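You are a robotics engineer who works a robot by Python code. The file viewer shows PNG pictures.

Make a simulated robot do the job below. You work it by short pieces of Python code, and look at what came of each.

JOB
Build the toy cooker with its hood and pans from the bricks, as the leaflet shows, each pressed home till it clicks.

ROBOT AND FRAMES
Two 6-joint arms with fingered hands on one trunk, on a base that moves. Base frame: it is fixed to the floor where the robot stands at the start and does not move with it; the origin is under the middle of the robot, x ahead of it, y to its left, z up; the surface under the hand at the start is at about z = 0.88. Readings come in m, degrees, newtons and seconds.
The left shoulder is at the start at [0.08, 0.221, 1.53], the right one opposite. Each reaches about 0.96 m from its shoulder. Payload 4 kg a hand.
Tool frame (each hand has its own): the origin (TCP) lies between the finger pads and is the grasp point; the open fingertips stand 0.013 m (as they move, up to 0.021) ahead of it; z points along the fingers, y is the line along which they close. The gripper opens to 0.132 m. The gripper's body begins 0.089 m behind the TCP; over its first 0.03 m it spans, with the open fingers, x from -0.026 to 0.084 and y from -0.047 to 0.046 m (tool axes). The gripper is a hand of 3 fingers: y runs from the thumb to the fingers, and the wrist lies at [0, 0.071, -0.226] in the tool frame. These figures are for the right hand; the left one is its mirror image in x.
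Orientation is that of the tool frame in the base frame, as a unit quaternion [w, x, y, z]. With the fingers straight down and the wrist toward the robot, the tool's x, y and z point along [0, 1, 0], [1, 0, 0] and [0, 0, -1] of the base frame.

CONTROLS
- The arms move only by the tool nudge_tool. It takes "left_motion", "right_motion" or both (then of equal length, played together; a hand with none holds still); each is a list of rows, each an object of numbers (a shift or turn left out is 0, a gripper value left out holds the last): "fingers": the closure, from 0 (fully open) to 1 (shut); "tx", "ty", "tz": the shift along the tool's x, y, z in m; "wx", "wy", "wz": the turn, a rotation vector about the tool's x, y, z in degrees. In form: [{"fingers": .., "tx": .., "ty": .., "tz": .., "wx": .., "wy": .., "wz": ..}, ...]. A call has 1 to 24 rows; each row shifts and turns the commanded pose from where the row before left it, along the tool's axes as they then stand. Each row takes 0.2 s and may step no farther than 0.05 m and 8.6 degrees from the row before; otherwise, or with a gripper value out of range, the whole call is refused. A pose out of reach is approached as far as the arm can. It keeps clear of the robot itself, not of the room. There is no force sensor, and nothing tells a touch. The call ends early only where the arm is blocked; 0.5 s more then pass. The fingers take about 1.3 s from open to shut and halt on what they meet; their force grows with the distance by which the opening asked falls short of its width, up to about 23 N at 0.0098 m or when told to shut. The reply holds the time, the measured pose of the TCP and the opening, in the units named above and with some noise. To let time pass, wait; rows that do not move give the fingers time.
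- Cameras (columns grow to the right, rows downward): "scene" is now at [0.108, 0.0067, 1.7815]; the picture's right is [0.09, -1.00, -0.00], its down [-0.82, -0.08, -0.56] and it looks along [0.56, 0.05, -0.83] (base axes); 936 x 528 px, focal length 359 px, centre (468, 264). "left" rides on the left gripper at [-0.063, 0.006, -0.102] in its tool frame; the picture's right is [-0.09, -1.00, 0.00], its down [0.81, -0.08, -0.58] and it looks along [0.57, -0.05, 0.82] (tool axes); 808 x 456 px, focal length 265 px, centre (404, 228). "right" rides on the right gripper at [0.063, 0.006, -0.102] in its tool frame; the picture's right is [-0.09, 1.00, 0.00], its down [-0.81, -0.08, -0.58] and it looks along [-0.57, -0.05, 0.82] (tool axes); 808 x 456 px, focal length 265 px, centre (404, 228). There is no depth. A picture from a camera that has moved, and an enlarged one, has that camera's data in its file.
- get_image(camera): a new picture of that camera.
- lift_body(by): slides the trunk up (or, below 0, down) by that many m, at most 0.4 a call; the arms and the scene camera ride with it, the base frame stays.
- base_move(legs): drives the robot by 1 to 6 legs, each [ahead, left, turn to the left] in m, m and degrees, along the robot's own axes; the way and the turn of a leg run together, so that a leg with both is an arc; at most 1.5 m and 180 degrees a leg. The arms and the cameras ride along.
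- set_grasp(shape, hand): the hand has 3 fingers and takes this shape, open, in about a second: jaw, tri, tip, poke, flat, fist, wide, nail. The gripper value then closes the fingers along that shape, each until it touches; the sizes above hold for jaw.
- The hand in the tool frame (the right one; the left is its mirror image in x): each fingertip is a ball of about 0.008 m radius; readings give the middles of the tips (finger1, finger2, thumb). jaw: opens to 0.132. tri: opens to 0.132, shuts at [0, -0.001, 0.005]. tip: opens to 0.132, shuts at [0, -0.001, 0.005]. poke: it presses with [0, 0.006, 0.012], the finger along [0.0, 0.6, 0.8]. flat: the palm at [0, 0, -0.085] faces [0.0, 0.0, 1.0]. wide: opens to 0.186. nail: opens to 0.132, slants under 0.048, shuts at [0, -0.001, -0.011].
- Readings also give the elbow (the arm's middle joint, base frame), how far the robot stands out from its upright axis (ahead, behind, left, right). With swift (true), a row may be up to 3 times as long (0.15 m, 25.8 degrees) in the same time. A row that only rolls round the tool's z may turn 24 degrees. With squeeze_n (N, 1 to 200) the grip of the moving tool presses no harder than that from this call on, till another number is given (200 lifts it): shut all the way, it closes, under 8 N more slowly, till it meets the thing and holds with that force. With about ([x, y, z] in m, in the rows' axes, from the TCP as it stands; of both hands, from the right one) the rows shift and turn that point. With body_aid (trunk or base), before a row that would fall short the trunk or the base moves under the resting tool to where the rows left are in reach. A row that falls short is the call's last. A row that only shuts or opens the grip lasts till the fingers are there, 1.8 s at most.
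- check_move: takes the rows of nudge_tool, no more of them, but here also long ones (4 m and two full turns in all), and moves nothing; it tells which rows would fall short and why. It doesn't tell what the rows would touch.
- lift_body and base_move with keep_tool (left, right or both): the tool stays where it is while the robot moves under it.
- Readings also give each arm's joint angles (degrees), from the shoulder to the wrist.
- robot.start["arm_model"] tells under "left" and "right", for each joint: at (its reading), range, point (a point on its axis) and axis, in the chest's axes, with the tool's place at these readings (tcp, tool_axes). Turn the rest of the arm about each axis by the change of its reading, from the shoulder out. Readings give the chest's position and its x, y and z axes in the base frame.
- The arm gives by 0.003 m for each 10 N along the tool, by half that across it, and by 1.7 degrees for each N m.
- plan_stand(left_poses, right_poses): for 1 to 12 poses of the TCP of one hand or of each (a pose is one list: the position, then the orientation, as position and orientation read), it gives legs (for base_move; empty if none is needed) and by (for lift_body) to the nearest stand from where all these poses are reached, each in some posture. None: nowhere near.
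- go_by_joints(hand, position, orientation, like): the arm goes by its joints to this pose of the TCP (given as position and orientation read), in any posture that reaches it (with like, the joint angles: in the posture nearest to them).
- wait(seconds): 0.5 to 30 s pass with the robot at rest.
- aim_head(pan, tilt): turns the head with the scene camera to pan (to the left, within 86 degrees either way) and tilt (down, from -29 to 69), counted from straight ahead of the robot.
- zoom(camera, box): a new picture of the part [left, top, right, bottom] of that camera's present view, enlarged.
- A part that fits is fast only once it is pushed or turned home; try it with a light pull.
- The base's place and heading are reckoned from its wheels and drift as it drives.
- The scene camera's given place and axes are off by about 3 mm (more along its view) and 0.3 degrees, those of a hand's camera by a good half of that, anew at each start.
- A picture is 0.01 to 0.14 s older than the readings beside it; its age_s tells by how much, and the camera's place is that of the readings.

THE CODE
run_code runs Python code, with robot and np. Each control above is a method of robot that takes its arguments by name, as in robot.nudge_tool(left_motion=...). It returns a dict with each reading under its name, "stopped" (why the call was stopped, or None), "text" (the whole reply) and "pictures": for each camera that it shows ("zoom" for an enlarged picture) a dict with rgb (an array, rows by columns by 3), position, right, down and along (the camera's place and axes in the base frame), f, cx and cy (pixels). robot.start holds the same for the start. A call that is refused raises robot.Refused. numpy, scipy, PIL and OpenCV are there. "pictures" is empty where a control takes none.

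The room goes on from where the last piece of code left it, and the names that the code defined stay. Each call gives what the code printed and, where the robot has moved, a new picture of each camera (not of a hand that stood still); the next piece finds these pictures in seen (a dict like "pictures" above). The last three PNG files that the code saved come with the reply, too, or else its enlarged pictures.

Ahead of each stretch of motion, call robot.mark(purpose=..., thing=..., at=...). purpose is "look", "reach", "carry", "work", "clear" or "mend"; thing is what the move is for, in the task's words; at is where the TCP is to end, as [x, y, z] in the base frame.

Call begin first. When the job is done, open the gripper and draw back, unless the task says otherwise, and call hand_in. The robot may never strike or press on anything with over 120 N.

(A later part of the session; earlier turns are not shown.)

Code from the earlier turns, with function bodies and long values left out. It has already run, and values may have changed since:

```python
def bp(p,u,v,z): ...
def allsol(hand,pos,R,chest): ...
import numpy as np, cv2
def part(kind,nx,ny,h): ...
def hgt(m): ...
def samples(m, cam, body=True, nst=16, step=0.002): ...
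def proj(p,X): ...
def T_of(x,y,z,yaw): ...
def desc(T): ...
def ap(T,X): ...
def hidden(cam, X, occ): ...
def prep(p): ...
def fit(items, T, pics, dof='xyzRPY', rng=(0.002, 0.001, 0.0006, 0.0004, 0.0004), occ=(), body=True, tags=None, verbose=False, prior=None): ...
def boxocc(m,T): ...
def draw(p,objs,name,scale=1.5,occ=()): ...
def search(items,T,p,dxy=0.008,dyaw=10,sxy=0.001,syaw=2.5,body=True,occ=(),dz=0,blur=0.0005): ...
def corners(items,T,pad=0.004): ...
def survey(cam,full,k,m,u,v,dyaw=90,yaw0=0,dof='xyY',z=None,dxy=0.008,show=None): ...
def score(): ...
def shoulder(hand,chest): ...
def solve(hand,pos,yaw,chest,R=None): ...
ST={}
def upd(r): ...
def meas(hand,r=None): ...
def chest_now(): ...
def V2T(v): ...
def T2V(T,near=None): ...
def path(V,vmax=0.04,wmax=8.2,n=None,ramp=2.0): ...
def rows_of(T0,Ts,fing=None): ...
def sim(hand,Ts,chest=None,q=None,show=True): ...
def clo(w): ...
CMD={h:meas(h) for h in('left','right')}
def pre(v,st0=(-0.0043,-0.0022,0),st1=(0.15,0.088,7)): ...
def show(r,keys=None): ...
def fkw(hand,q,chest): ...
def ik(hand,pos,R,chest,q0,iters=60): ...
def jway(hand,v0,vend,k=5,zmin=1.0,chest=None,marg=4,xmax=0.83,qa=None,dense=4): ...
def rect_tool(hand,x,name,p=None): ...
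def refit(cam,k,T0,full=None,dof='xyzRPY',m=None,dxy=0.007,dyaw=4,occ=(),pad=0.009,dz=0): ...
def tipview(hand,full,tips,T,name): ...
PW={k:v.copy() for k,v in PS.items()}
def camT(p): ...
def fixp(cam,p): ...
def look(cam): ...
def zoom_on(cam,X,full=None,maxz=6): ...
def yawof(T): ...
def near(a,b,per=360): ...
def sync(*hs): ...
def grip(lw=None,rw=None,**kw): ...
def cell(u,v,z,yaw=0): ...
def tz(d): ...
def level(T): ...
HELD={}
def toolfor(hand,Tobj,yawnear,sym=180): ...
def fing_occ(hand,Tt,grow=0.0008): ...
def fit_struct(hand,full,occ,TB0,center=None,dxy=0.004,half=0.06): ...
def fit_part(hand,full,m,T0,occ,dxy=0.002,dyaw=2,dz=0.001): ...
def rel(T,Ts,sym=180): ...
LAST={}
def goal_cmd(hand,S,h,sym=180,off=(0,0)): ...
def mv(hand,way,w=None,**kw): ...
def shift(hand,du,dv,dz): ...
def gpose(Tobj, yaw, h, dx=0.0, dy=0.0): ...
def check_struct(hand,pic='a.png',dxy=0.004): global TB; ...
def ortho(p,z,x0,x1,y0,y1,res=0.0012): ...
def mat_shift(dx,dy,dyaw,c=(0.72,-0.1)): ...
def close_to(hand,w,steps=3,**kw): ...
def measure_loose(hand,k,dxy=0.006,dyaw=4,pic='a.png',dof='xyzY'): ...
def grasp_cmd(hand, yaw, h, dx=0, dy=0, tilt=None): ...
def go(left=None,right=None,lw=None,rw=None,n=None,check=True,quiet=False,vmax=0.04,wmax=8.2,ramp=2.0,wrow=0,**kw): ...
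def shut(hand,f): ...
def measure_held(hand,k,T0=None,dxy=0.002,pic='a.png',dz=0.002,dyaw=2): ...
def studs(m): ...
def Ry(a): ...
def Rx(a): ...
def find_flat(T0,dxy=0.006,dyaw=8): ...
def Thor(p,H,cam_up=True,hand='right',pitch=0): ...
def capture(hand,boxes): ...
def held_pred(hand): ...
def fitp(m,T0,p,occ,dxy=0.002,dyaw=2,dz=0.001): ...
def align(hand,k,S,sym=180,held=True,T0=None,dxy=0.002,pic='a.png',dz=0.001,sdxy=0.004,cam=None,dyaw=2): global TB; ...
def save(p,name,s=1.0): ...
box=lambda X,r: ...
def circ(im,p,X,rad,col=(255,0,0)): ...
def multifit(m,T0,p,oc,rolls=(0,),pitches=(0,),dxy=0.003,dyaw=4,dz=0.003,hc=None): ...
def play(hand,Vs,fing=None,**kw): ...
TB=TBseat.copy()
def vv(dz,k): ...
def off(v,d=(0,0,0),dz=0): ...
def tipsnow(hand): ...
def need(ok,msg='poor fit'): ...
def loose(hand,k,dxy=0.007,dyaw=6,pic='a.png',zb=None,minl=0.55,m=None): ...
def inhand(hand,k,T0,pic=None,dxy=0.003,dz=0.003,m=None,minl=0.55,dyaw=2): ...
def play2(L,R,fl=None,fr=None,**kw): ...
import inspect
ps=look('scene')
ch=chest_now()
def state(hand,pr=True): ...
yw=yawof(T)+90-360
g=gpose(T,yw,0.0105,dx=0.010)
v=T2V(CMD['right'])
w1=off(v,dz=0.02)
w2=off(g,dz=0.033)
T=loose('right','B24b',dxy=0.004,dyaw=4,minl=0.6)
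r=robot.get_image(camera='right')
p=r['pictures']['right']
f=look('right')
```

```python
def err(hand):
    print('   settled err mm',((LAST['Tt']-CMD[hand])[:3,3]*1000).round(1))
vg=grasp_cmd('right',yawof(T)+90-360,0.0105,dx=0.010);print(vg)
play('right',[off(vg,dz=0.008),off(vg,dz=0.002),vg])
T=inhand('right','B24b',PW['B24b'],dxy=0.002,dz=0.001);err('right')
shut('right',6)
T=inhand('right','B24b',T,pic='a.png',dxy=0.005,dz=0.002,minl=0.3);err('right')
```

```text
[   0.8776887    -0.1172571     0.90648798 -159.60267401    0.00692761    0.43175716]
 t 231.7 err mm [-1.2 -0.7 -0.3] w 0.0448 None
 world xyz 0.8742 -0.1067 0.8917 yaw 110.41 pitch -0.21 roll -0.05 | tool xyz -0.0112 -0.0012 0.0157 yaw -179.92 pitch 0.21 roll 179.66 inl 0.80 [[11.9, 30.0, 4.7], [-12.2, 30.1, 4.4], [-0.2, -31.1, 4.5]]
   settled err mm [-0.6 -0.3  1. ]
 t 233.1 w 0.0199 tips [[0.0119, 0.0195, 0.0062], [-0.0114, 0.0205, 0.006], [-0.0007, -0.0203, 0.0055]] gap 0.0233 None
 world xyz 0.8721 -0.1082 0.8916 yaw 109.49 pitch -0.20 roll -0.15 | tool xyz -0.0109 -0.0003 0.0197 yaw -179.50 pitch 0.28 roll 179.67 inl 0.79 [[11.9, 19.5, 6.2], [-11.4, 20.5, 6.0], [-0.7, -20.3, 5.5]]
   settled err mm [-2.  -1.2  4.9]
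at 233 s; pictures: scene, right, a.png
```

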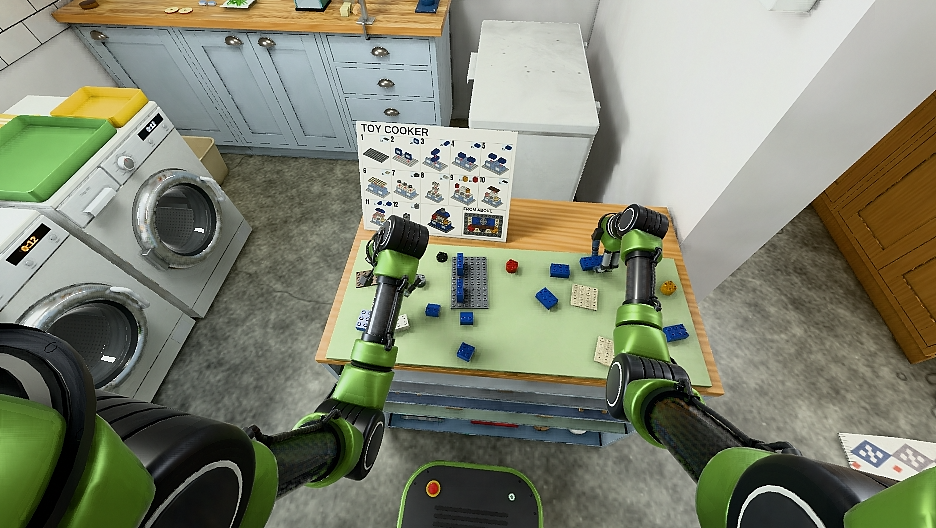

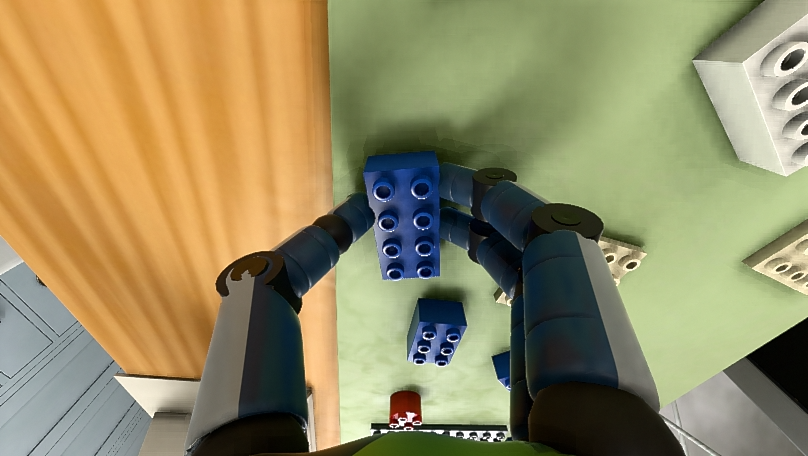

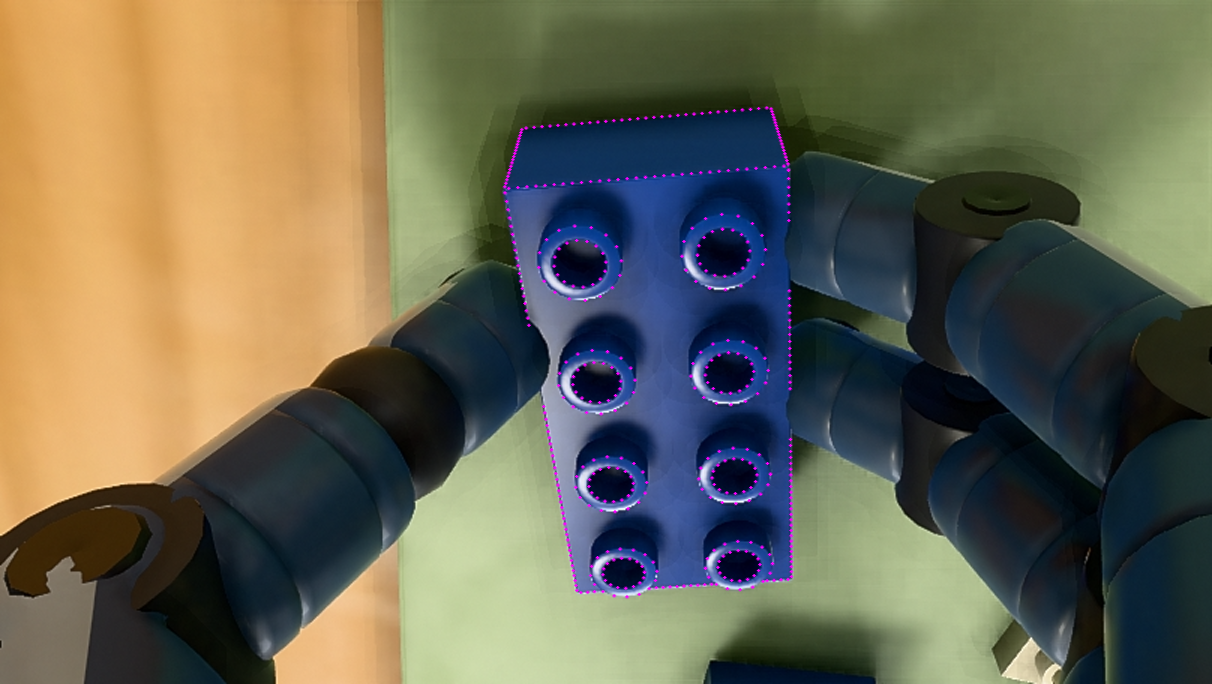

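```python
robot.mark(purpose='carry',thing='blue 2x4 brick',at=[0.755,0.199,0.925])
play('right',[off(vg,dz=0.003),off(vg,dz=0.009)])
T=inhand('right','B24b',tz(0.004)@T,pic='a.png',dxy=0.003,dz=0.005,minl=0.3);err('right')
```

```text
t 234.1 err mm [-0.4 -1.1  1.9] w 0.0196 None
 world xyz 0.8726 -0.1073 0.8985 yaw 109.51 pitch 0.75 roll -1.31 | tool xyz -0.0107 0.0005 0.0187 yaw -179.49 pitch -0.77 roll 178.42 inl 0.84 [[11.9, 19.5, 6.2], [-12.0, 20.2, 4.1], [0.1, -17.6, 3.8]]
   settled err mm [-0.9  0.1  1.7]
at 234 s; pictures: scene, right, a.png
```

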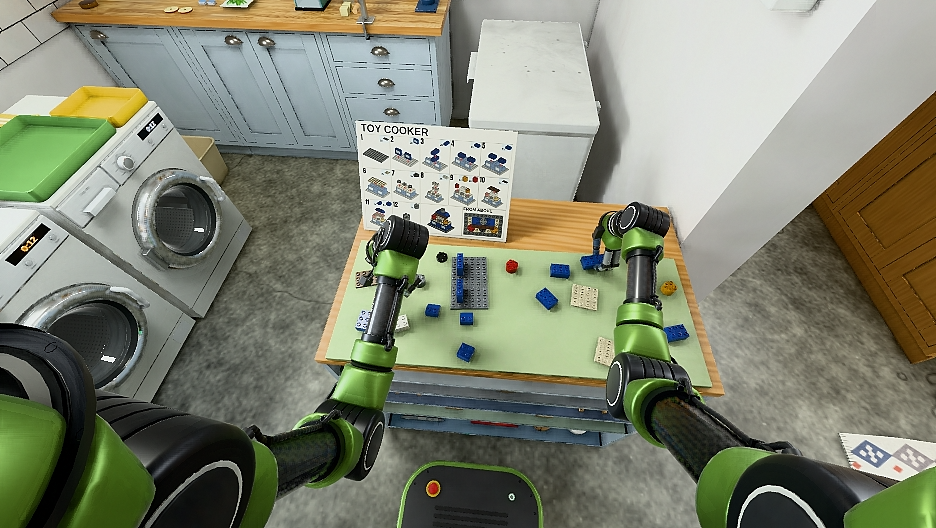

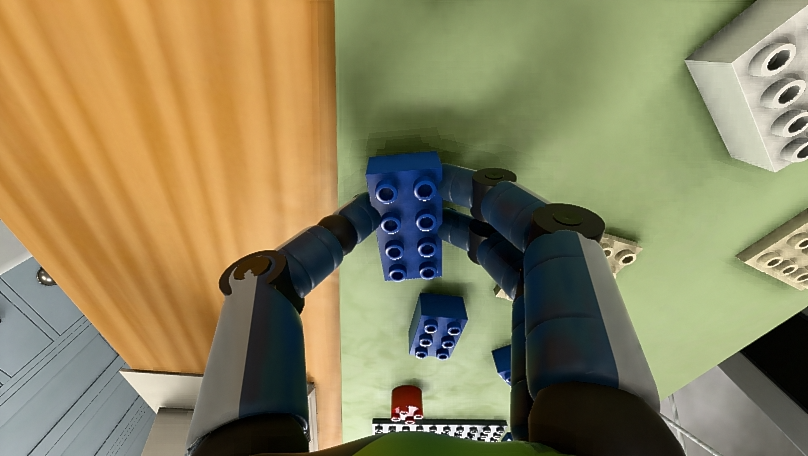

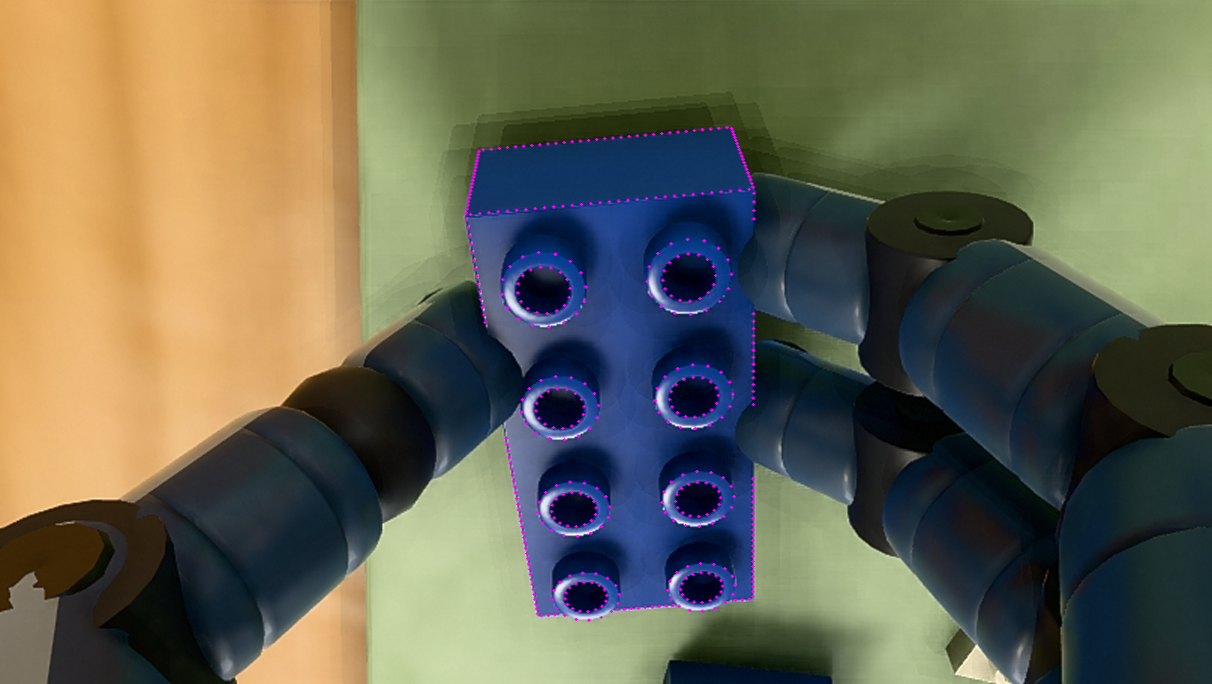

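```python
S3a=cell(4.5,2.5,0,90)
vt=toolfor('right',TB@S3a,-168);print(vt)
hd=np.radians(6.6);d=0.35*np.array([-np.sin(hd),np.cos(hd),0])
vp=off(vt,-d+np.array([0.003,-0.012,0]),dz=0.06);print(vp)
v=T2V(CMD['right'])
mv('right',[off(v,dz=0.025),vp])
T=inhand('right','B24b',meas('right')@HELD['right'],dxy=0.002,dz=0.002,minl=0.5)
r=upd(robot.base_move(legs=[[0,0.35,0]]));print(r['clock'],r['stopped'],r['robot x, y, heading'],r['chest position']);sync()
T=inhand('right','B24b',meas('right')@HELD['right'],pic='a.png',dxy=0.002,dz=0.002,minl=0.5)
```

```text
[   0.75393748    0.19894479    0.91571421 -167.71859326    0.38712815    1.59239718]
[   0.79716548   -0.16073568    0.97571421 -167.71859326    0.38712815    1.59239718]
 t 235.6 right 5 rows; meas [   0.7968   -0.1599    0.9783 -167.8208    0.4179    1.43  ] err mm [-0.4  0.8  2.6] w 0.0196 chest z 1.4543
 world xyz 0.7954 -0.1488 0.9576 yaw 101.67 pitch 0.05 roll -0.49 | tool xyz -0.0108 0.0004 0.0188 yaw -179.53 pitch -0.72 roll 178.40 inl 0.84 [[11.9, 19.5, 6.2], [-12.0, 20.2, 4.1], [0.1, -17.6, 3.8]]
238.1 None [0.1189, 0.4306, 6.4] [0.1262, 0.4268, 1.4545]
 world xyz 0.7551 0.1878 0.9579 yaw 101.61 pitch -0.02 roll -0.19 | tool xyz -0.0108 0.0004 0.0188 yaw -179.55 pitch -0.67 roll 178.37 inl 0.79 [[11.9, 19.5, 6.2], [-12.0, 20.2, 4.1], [0.1, -17.6, 3.8]]
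at 238 s; pictures: scene, right, left, a.png
```

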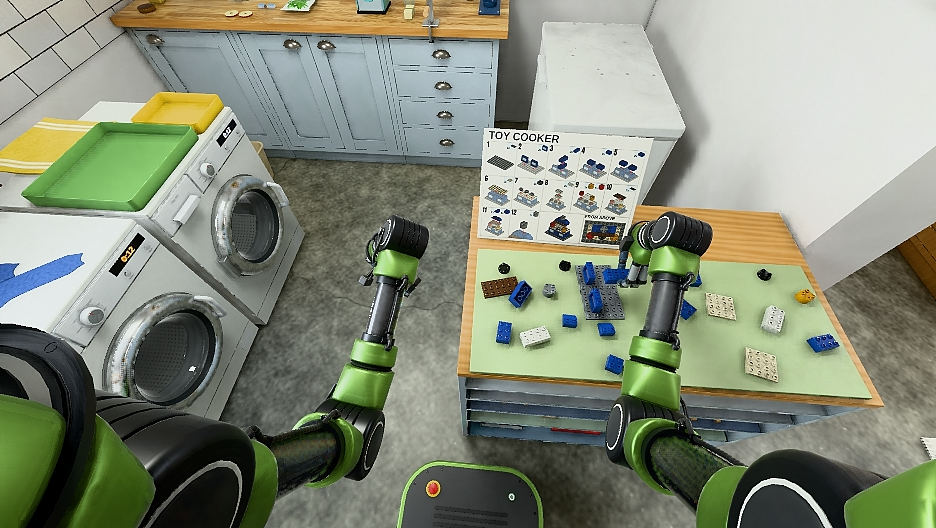

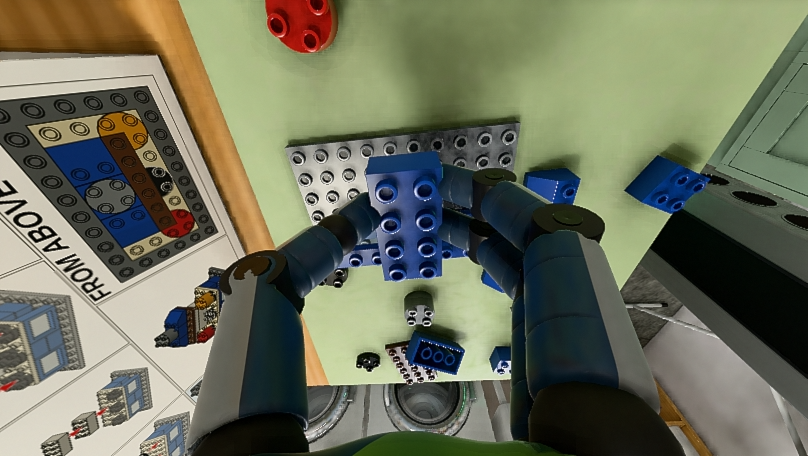

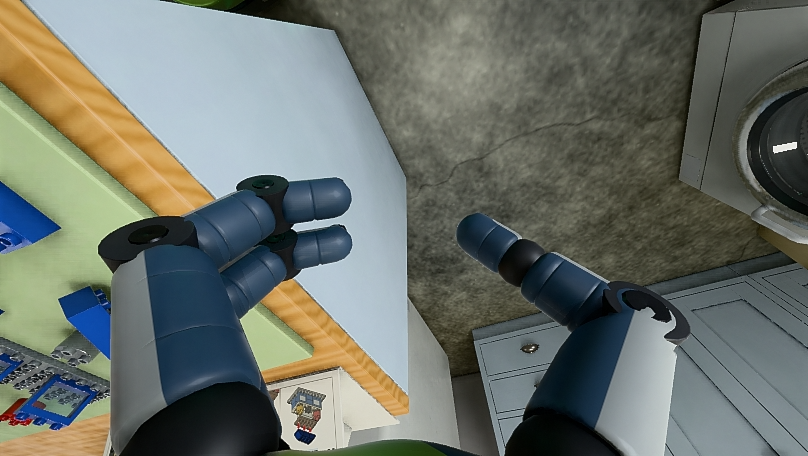

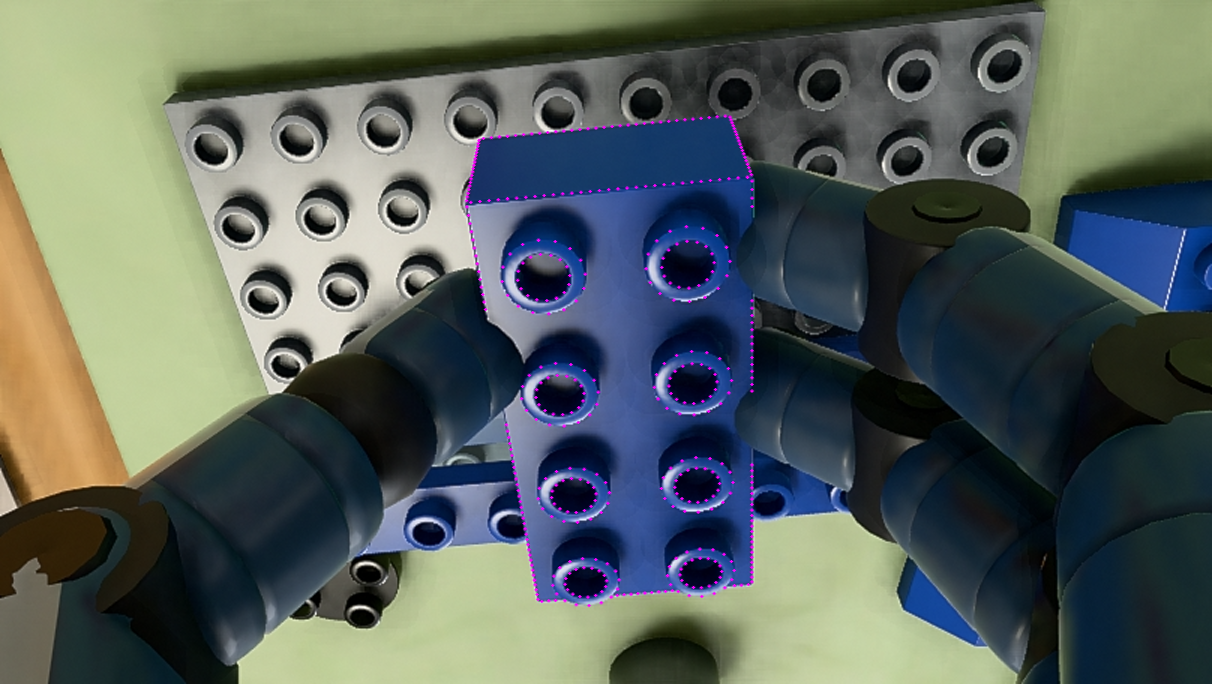

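```python
TBold=TB.copy()
align('right','B24b',S3a,sdxy=0.008)
print(desc(TBold),desc(TB))
```

```text
in-hand change [-0.02  0.03 -0.02  0.02  0.03  0.03]
 struct xyz 0.7500 0.2124 0.8925 yaw -167.60 pitch -0.17 roll -0.07 inl 0.87 n 1329 | part inl 0.78 n 356
 part vs slot: mm [25.04 -0.57 59.81] deg [ 0.35 -0.08 -0.75] | tool [   0.7583    0.1772    0.9766 -167.9436    0.3902    1.5467]
xyz 0.7507 0.2094 0.8915 yaw -168.22 pitch 0.10 roll 0.06 xyz 0.7500 0.2124 0.8925 yaw -167.60 pitch -0.17 roll -0.07
at 238 s; pictures: a.png
```

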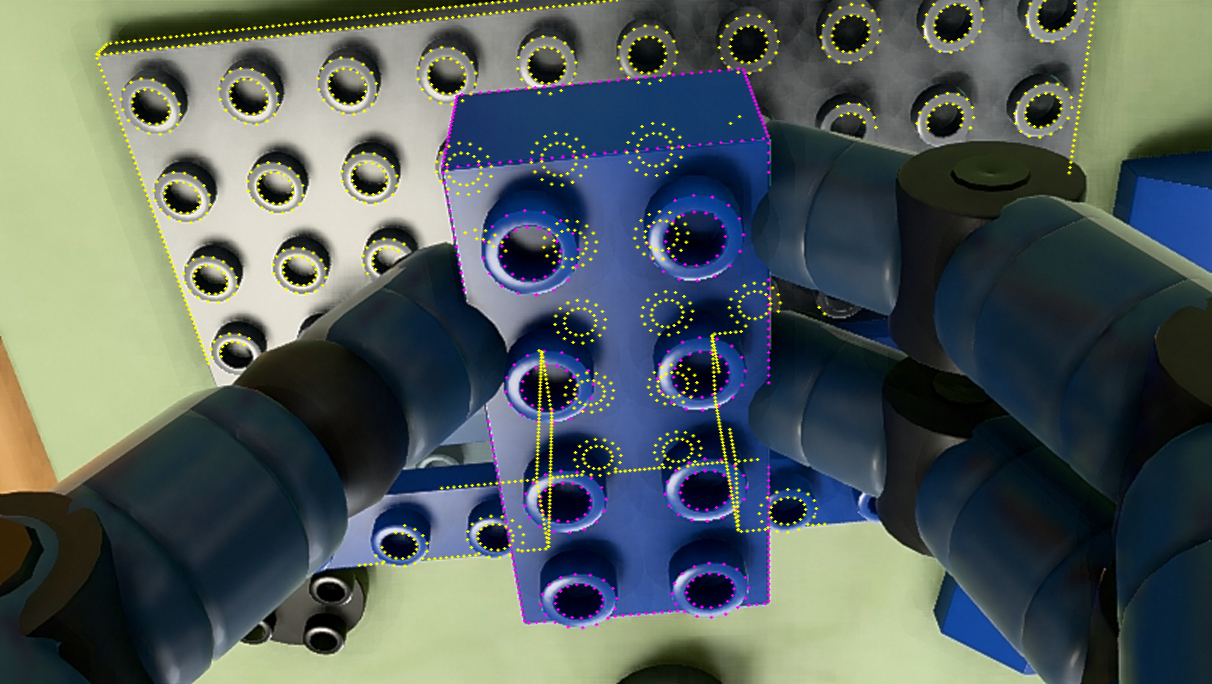

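```python
D=level(TB)@np.linalg.inv(level(TBold));D[2,3]=0
for k in PW: PW[k]=D@PW[k]
g=goal_cmd('right',S3a,0.009,off=(0.020,0));print(g)
mv('right',[g],vmax=0.02)
align('right','B24b',S3a)
```

```text
[   0.75746318    0.18200507    0.92507622 -167.23460681    0.47697453    1.8790587 ]
 t 239.3 right 4 rows; meas [   0.7589    0.1816    0.9264 -167.4091    0.3951    1.5931] err mm [ 1.4 -0.4  1.3] w 0.0196 chest z 1.454
 in-hand change [-0.13 -0.16  0.12 -0.32  0.08 -0.15]
 struct xyz 0.7507 0.2120 0.8921 yaw -167.67 pitch -0.16 roll -0.17 inl 0.82 n 1069 | part inl 0.77 n 356
 part vs slot: mm [19.56  0.79  9.75] deg [ 0.59 -0.23 -0.42] | tool [   0.7589    0.1825    0.926  -167.5261    0.3984    1.619 ]
at 239 s; pictures: scene, right, a.png
```

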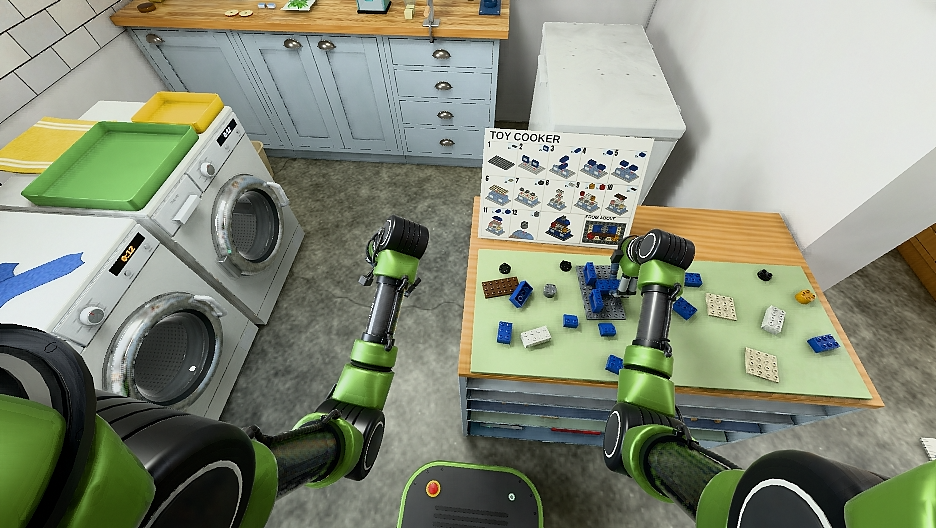

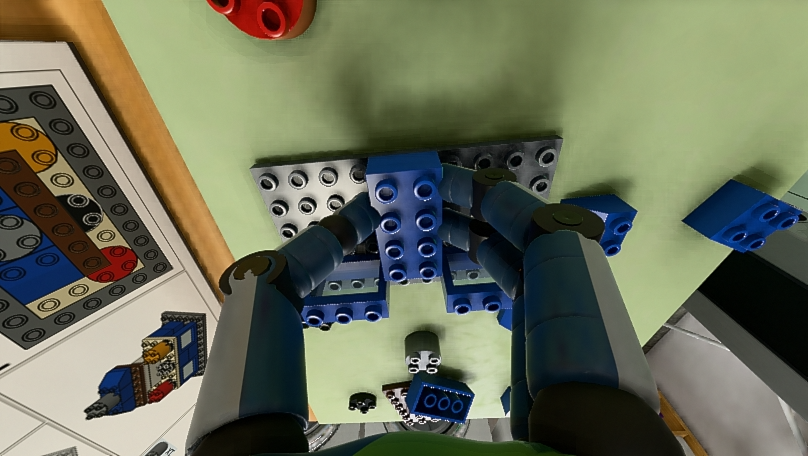

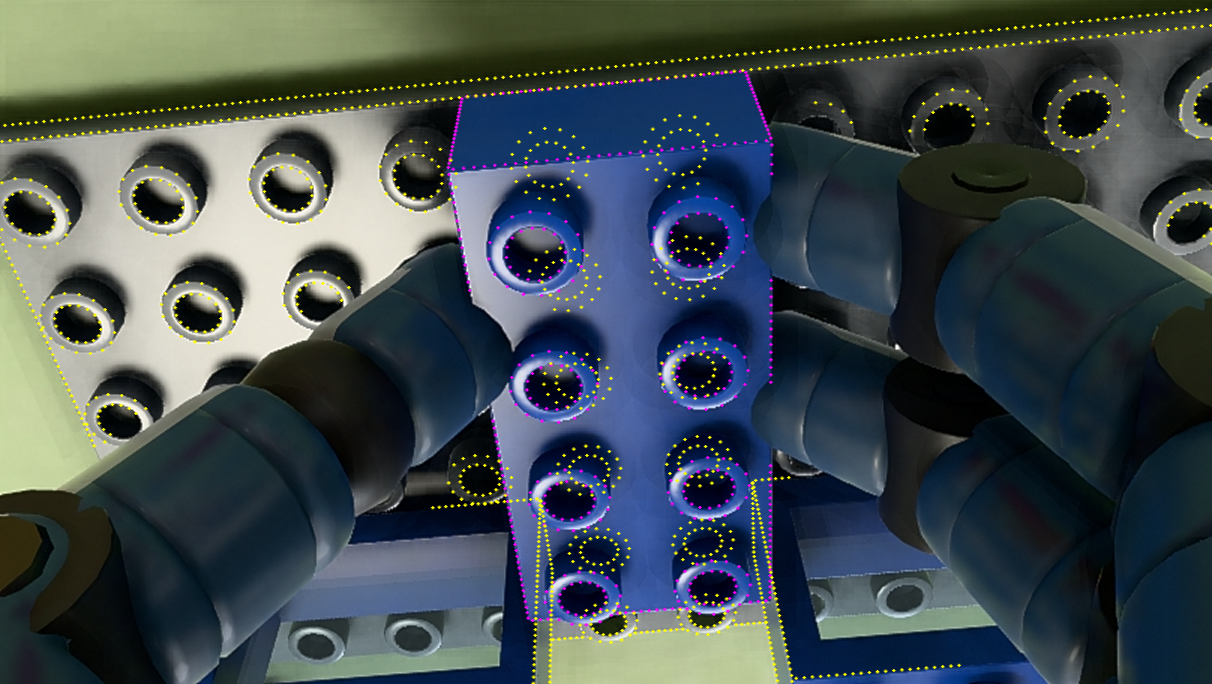

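```python
g=goal_cmd('right',S3a,0.008,off=(0.0172,0))
play('right',[g])
align('right','B24b',S3a)
```

```text
t 239.8 err mm [-0.6 -0.   0.6] w 0.0196 None
 in-hand change [-0.03  0.14  0.02  0.31  0.06  0.07]
 struct xyz 0.7503 0.2125 0.8920 yaw -167.70 pitch -0.05 roll -0.04 inl 0.82 n 1118 | part inl 0.77 n 356
 part vs slot: mm [17.26 -0.56  7.68] deg [-0.27 -0.25  0.14] | tool [   0.7569    0.1851    0.9239 -167.0635    0.2014    2.037 ]
at 240 s; pictures: scene, a.png
```

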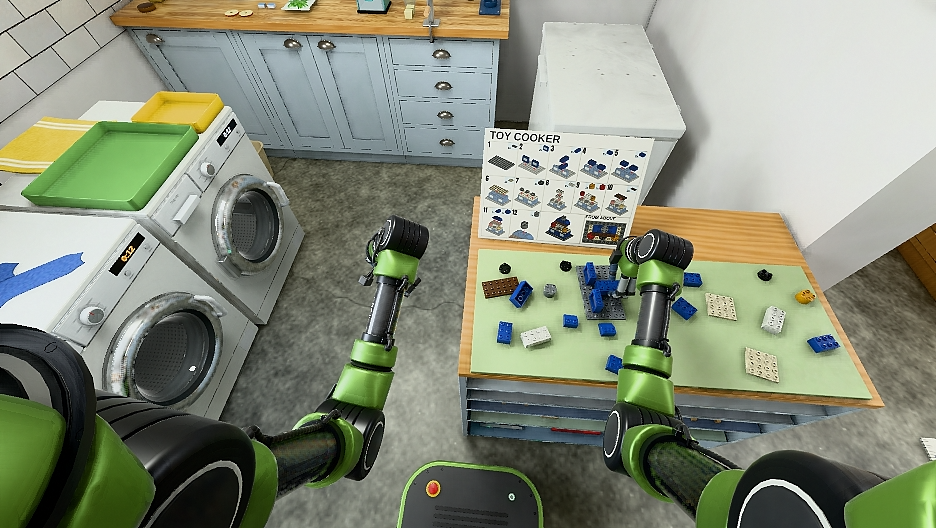

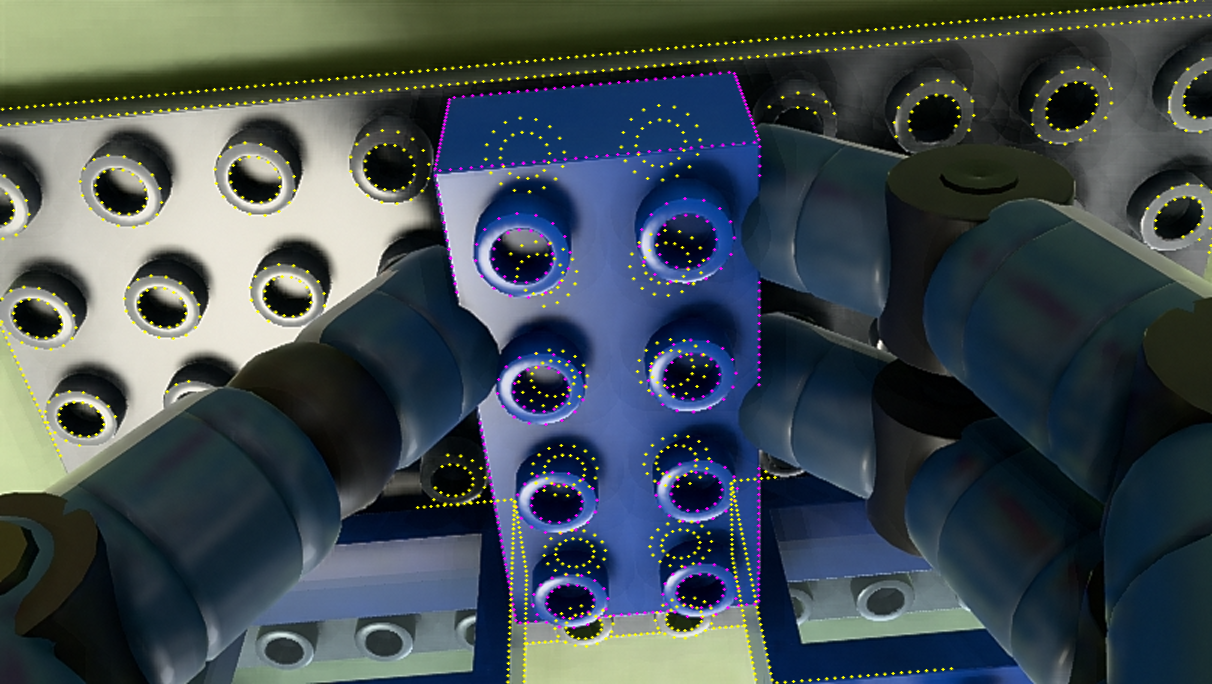

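```python
g=goal_cmd('right',S3a,0.0078,off=(0.0172,-0.0001));g2=goal_cmd('right',S3a,0.0078,off=(0.0140,-0.0001))
play('right',[0.8*g+0.2*g2,g2])
align('right','B24b',S3a)
```

```text
t 240.5 err mm [-0.2  1.5  0.3] w 0.0196 None
 in-hand change [-0.05 -0.1  -0.03 -0.2   0.15 -0.02]
 struct xyz 0.7513 0.2136 0.8915 yaw -168.15 pitch -0.04 roll -0.20 inl 0.80 n 1112 | part inl 0.78 n 356
 part vs slot: mm [15.13 -0.41  7.85] deg [-0.12  0.05  0.56] | tool [   0.7575    0.1882    0.9234 -167.0739    0.796     2.2051]
at 241 s; pictures: scene, right, a.png
```

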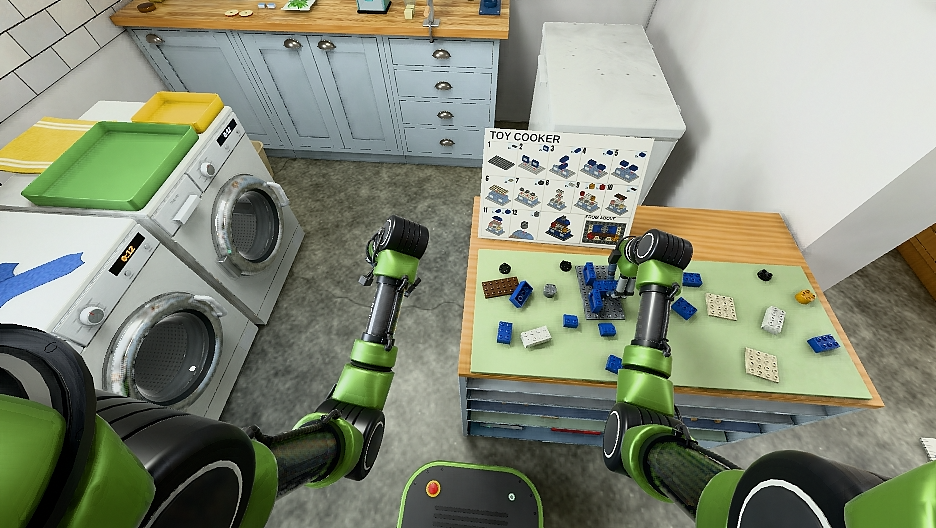

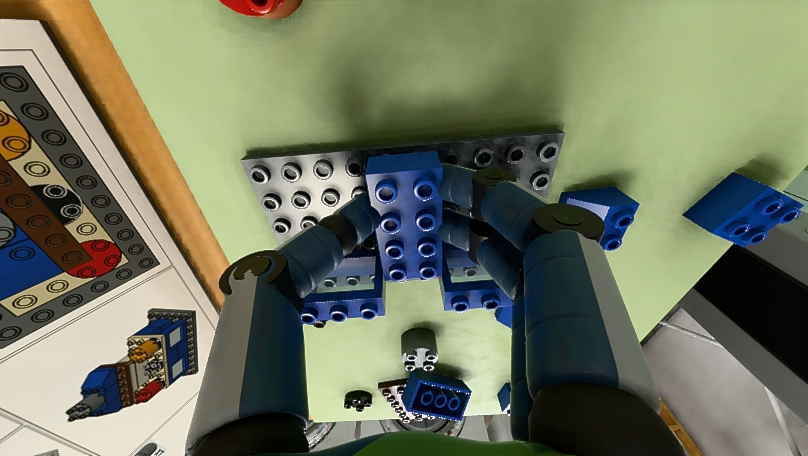

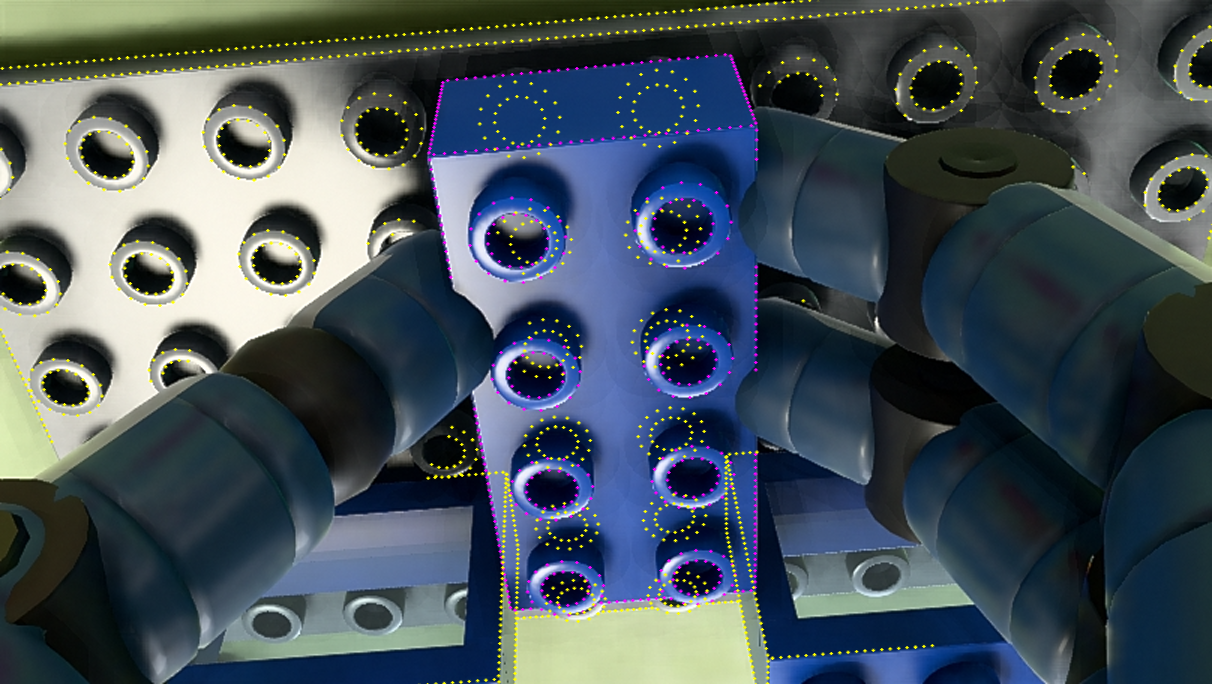

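```python
g=goal_cmd('right',S3a,0.0078,off=(0.0156,0.0001));g2=goal_cmd('right',S3a,0.0078,off=(0.011,0.0001))
play('right',[g,g,0.6*g+0.4*g2,g2])
align('right','B24b',S3a)
```

```text
t 241.8 err mm [-0.3  2.7  1.7] w 0.0196 None
 in-hand change [-0.12  0.01  0.13 -0.02  0.05 -0.08]
 struct xyz 0.7497 0.2186 0.8914 yaw -166.76 pitch -0.07 roll -0.17 inl 0.80 n 1214 | part inl 0.77 n 356
 part vs slot: mm [14.98 -0.11  8.24] deg [-0.14 -0.02 -1.33] | tool [   0.7564    0.1935    0.9236 -167.4904    0.7444    2.261 ]
at 242 s; pictures: scene, right, a.png
```

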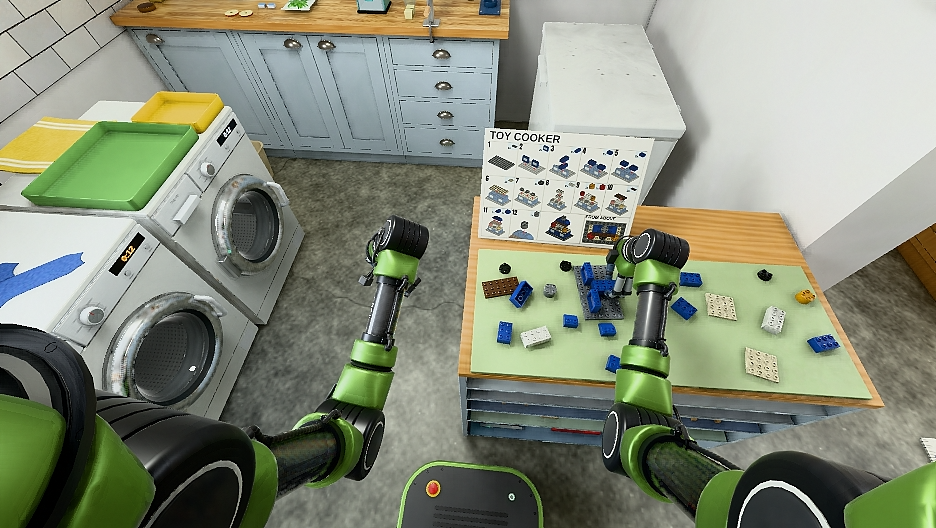

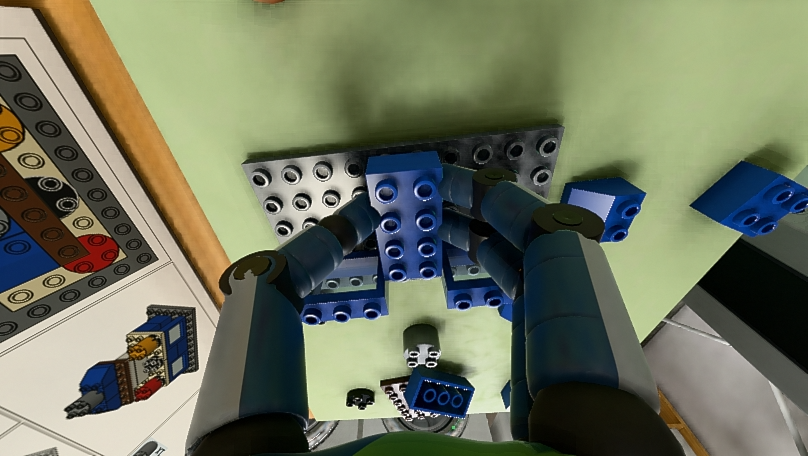

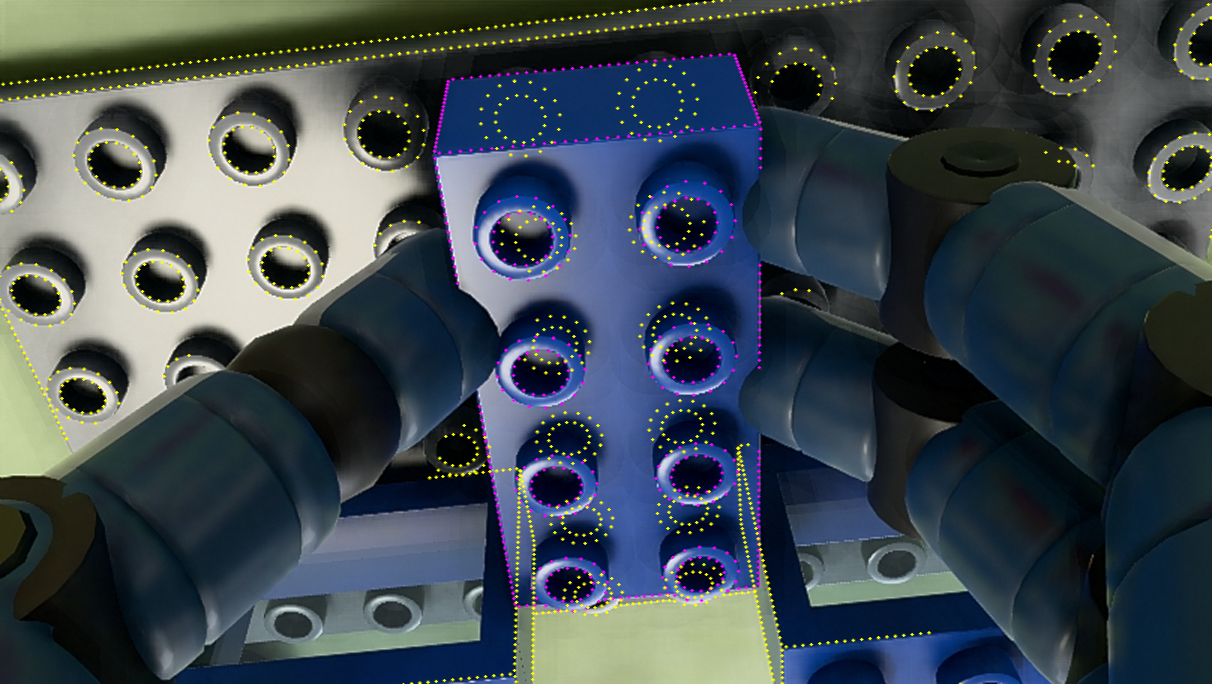

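```python
def cmd_for(hand,S,Tl,sym=180):
    # command that puts the last measured part at pose Tl in the slot's frame
    T=LAST['T'];Ts=TB@S;k=round(yawof(np.linalg.inv(Ts)@T)/sym)
    return T2V(Ts@Tl@T_of(0,0,0,k*sym)@np.linalg.inv(T)@CMD[hand],T2V(CMD[hand])[3])
def by_corner(c,at,z,yaw):
    # part pose with its own point c (x,y) at the slot point at
    return T_of(at[0],at[1],z,yaw)@T_of(-c[0],-c[1],0,0)
c=(-0.0318,0.0158)
P=[by_corner(c,(-0.0155,0.0164),0.008,-4),by_corner(c,(-0.0155,0.0146),0.008,-4),by_corner(c,(-0.0155,0.0146),0.008,-4),by_corner(c,(-0.0175,0.0146),0.008,-3.5),by_corner(c,(-0.0200,0.0147),0.008,-2.5)]
play('right',[cmd_for('right',S3a,p) for p in P])
align('right','B24b',S3a)
```

```text
t 243.3 err mm [1.3 2.5 0.5] w 0.0196 None
 in-hand change [ 0.15 -0.04 -0.07 -0.04 -0.22  0.03]
 struct xyz 0.7469 0.2186 0.8914 yaw -166.57 pitch -0.15 roll -0.06 inl 0.81 n 1307 | part inl 0.83 n 356
 part vs slot: mm [10.81 -1.37  7.32] deg [ 0.25  0.32 -2.88] | tool [   0.7511    0.1971    0.9227 -168.8802    0.8465    1.9803]
at 243 s; pictures: scene, right, a.png
```

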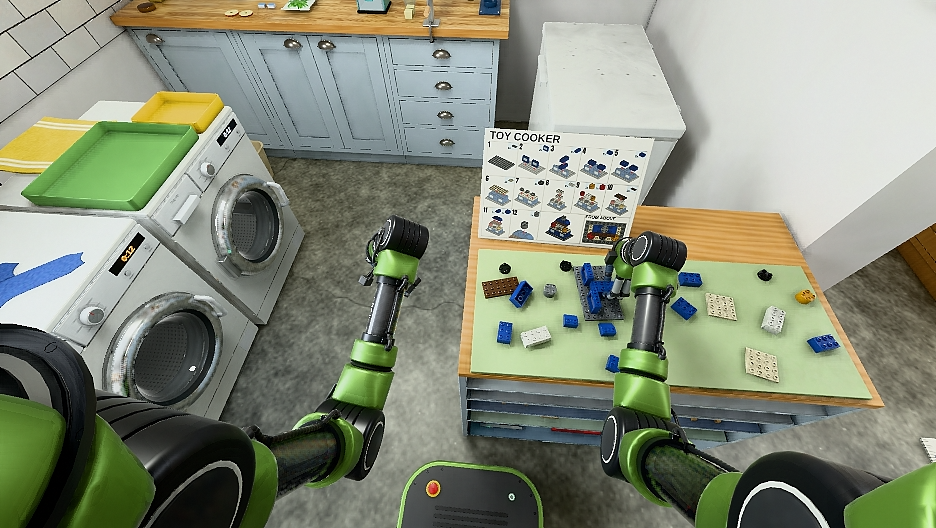

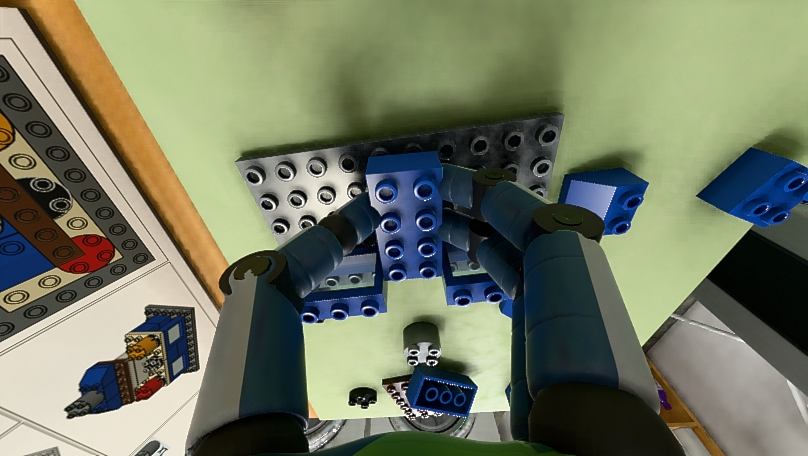

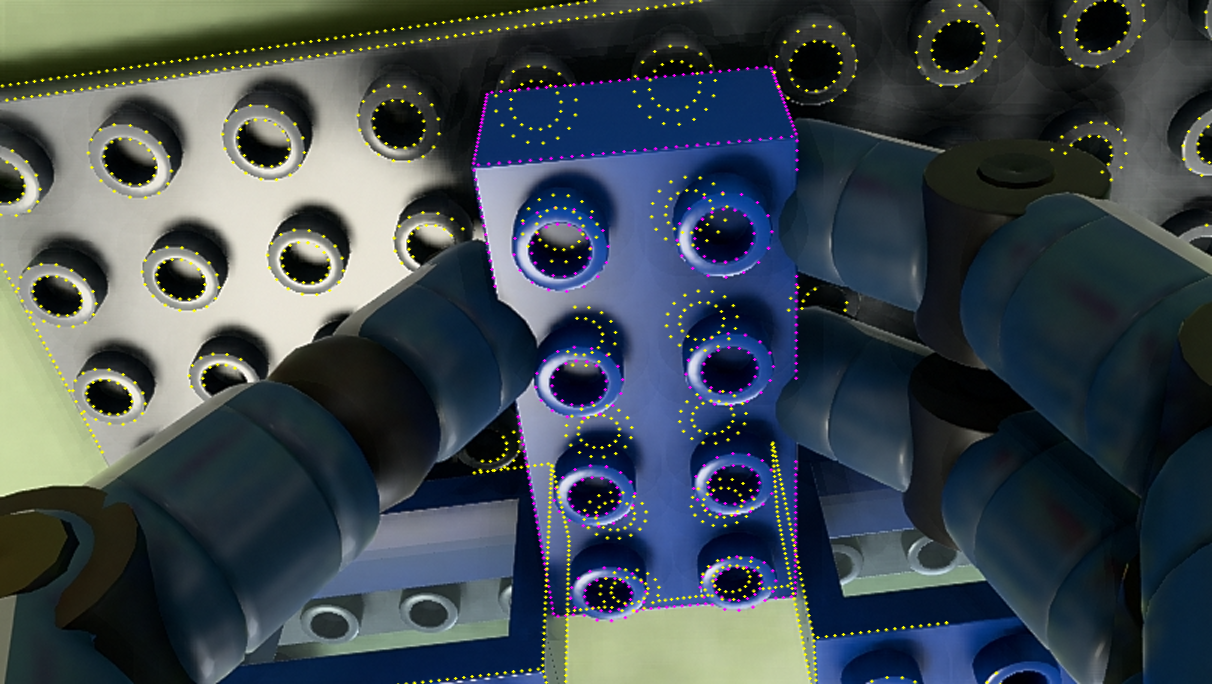

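```python
P=[T_of(0.008,-0.0003,0.0075,-0.7),T_of(0.003,0,0.007,0),T_of(0.0003,0,0.0062,0)]
play('right',[cmd_for('right',S3a,p) for p in P])
align('right','B24b',S3a)
```

```text
t 244.4 err mm [-0.2  3.3  0.5] w 0.0196 None
 in-hand change [ 0.03  0.06 -0.05  0.16  0.    0.06]
 struct xyz 0.7492 0.2188 0.8924 yaw -166.67 pitch 0.10 roll -0.14 inl 0.85 n 1537 | part inl 0.78 n 356
 part vs slot: mm [-0.1   0.03  6.44] deg [-0.05 -0.08  0.26] | tool [   0.7528    0.2085    0.923  -165.9126    0.4648    1.8223]
at 244 s; pictures: scene, right, a.png
```

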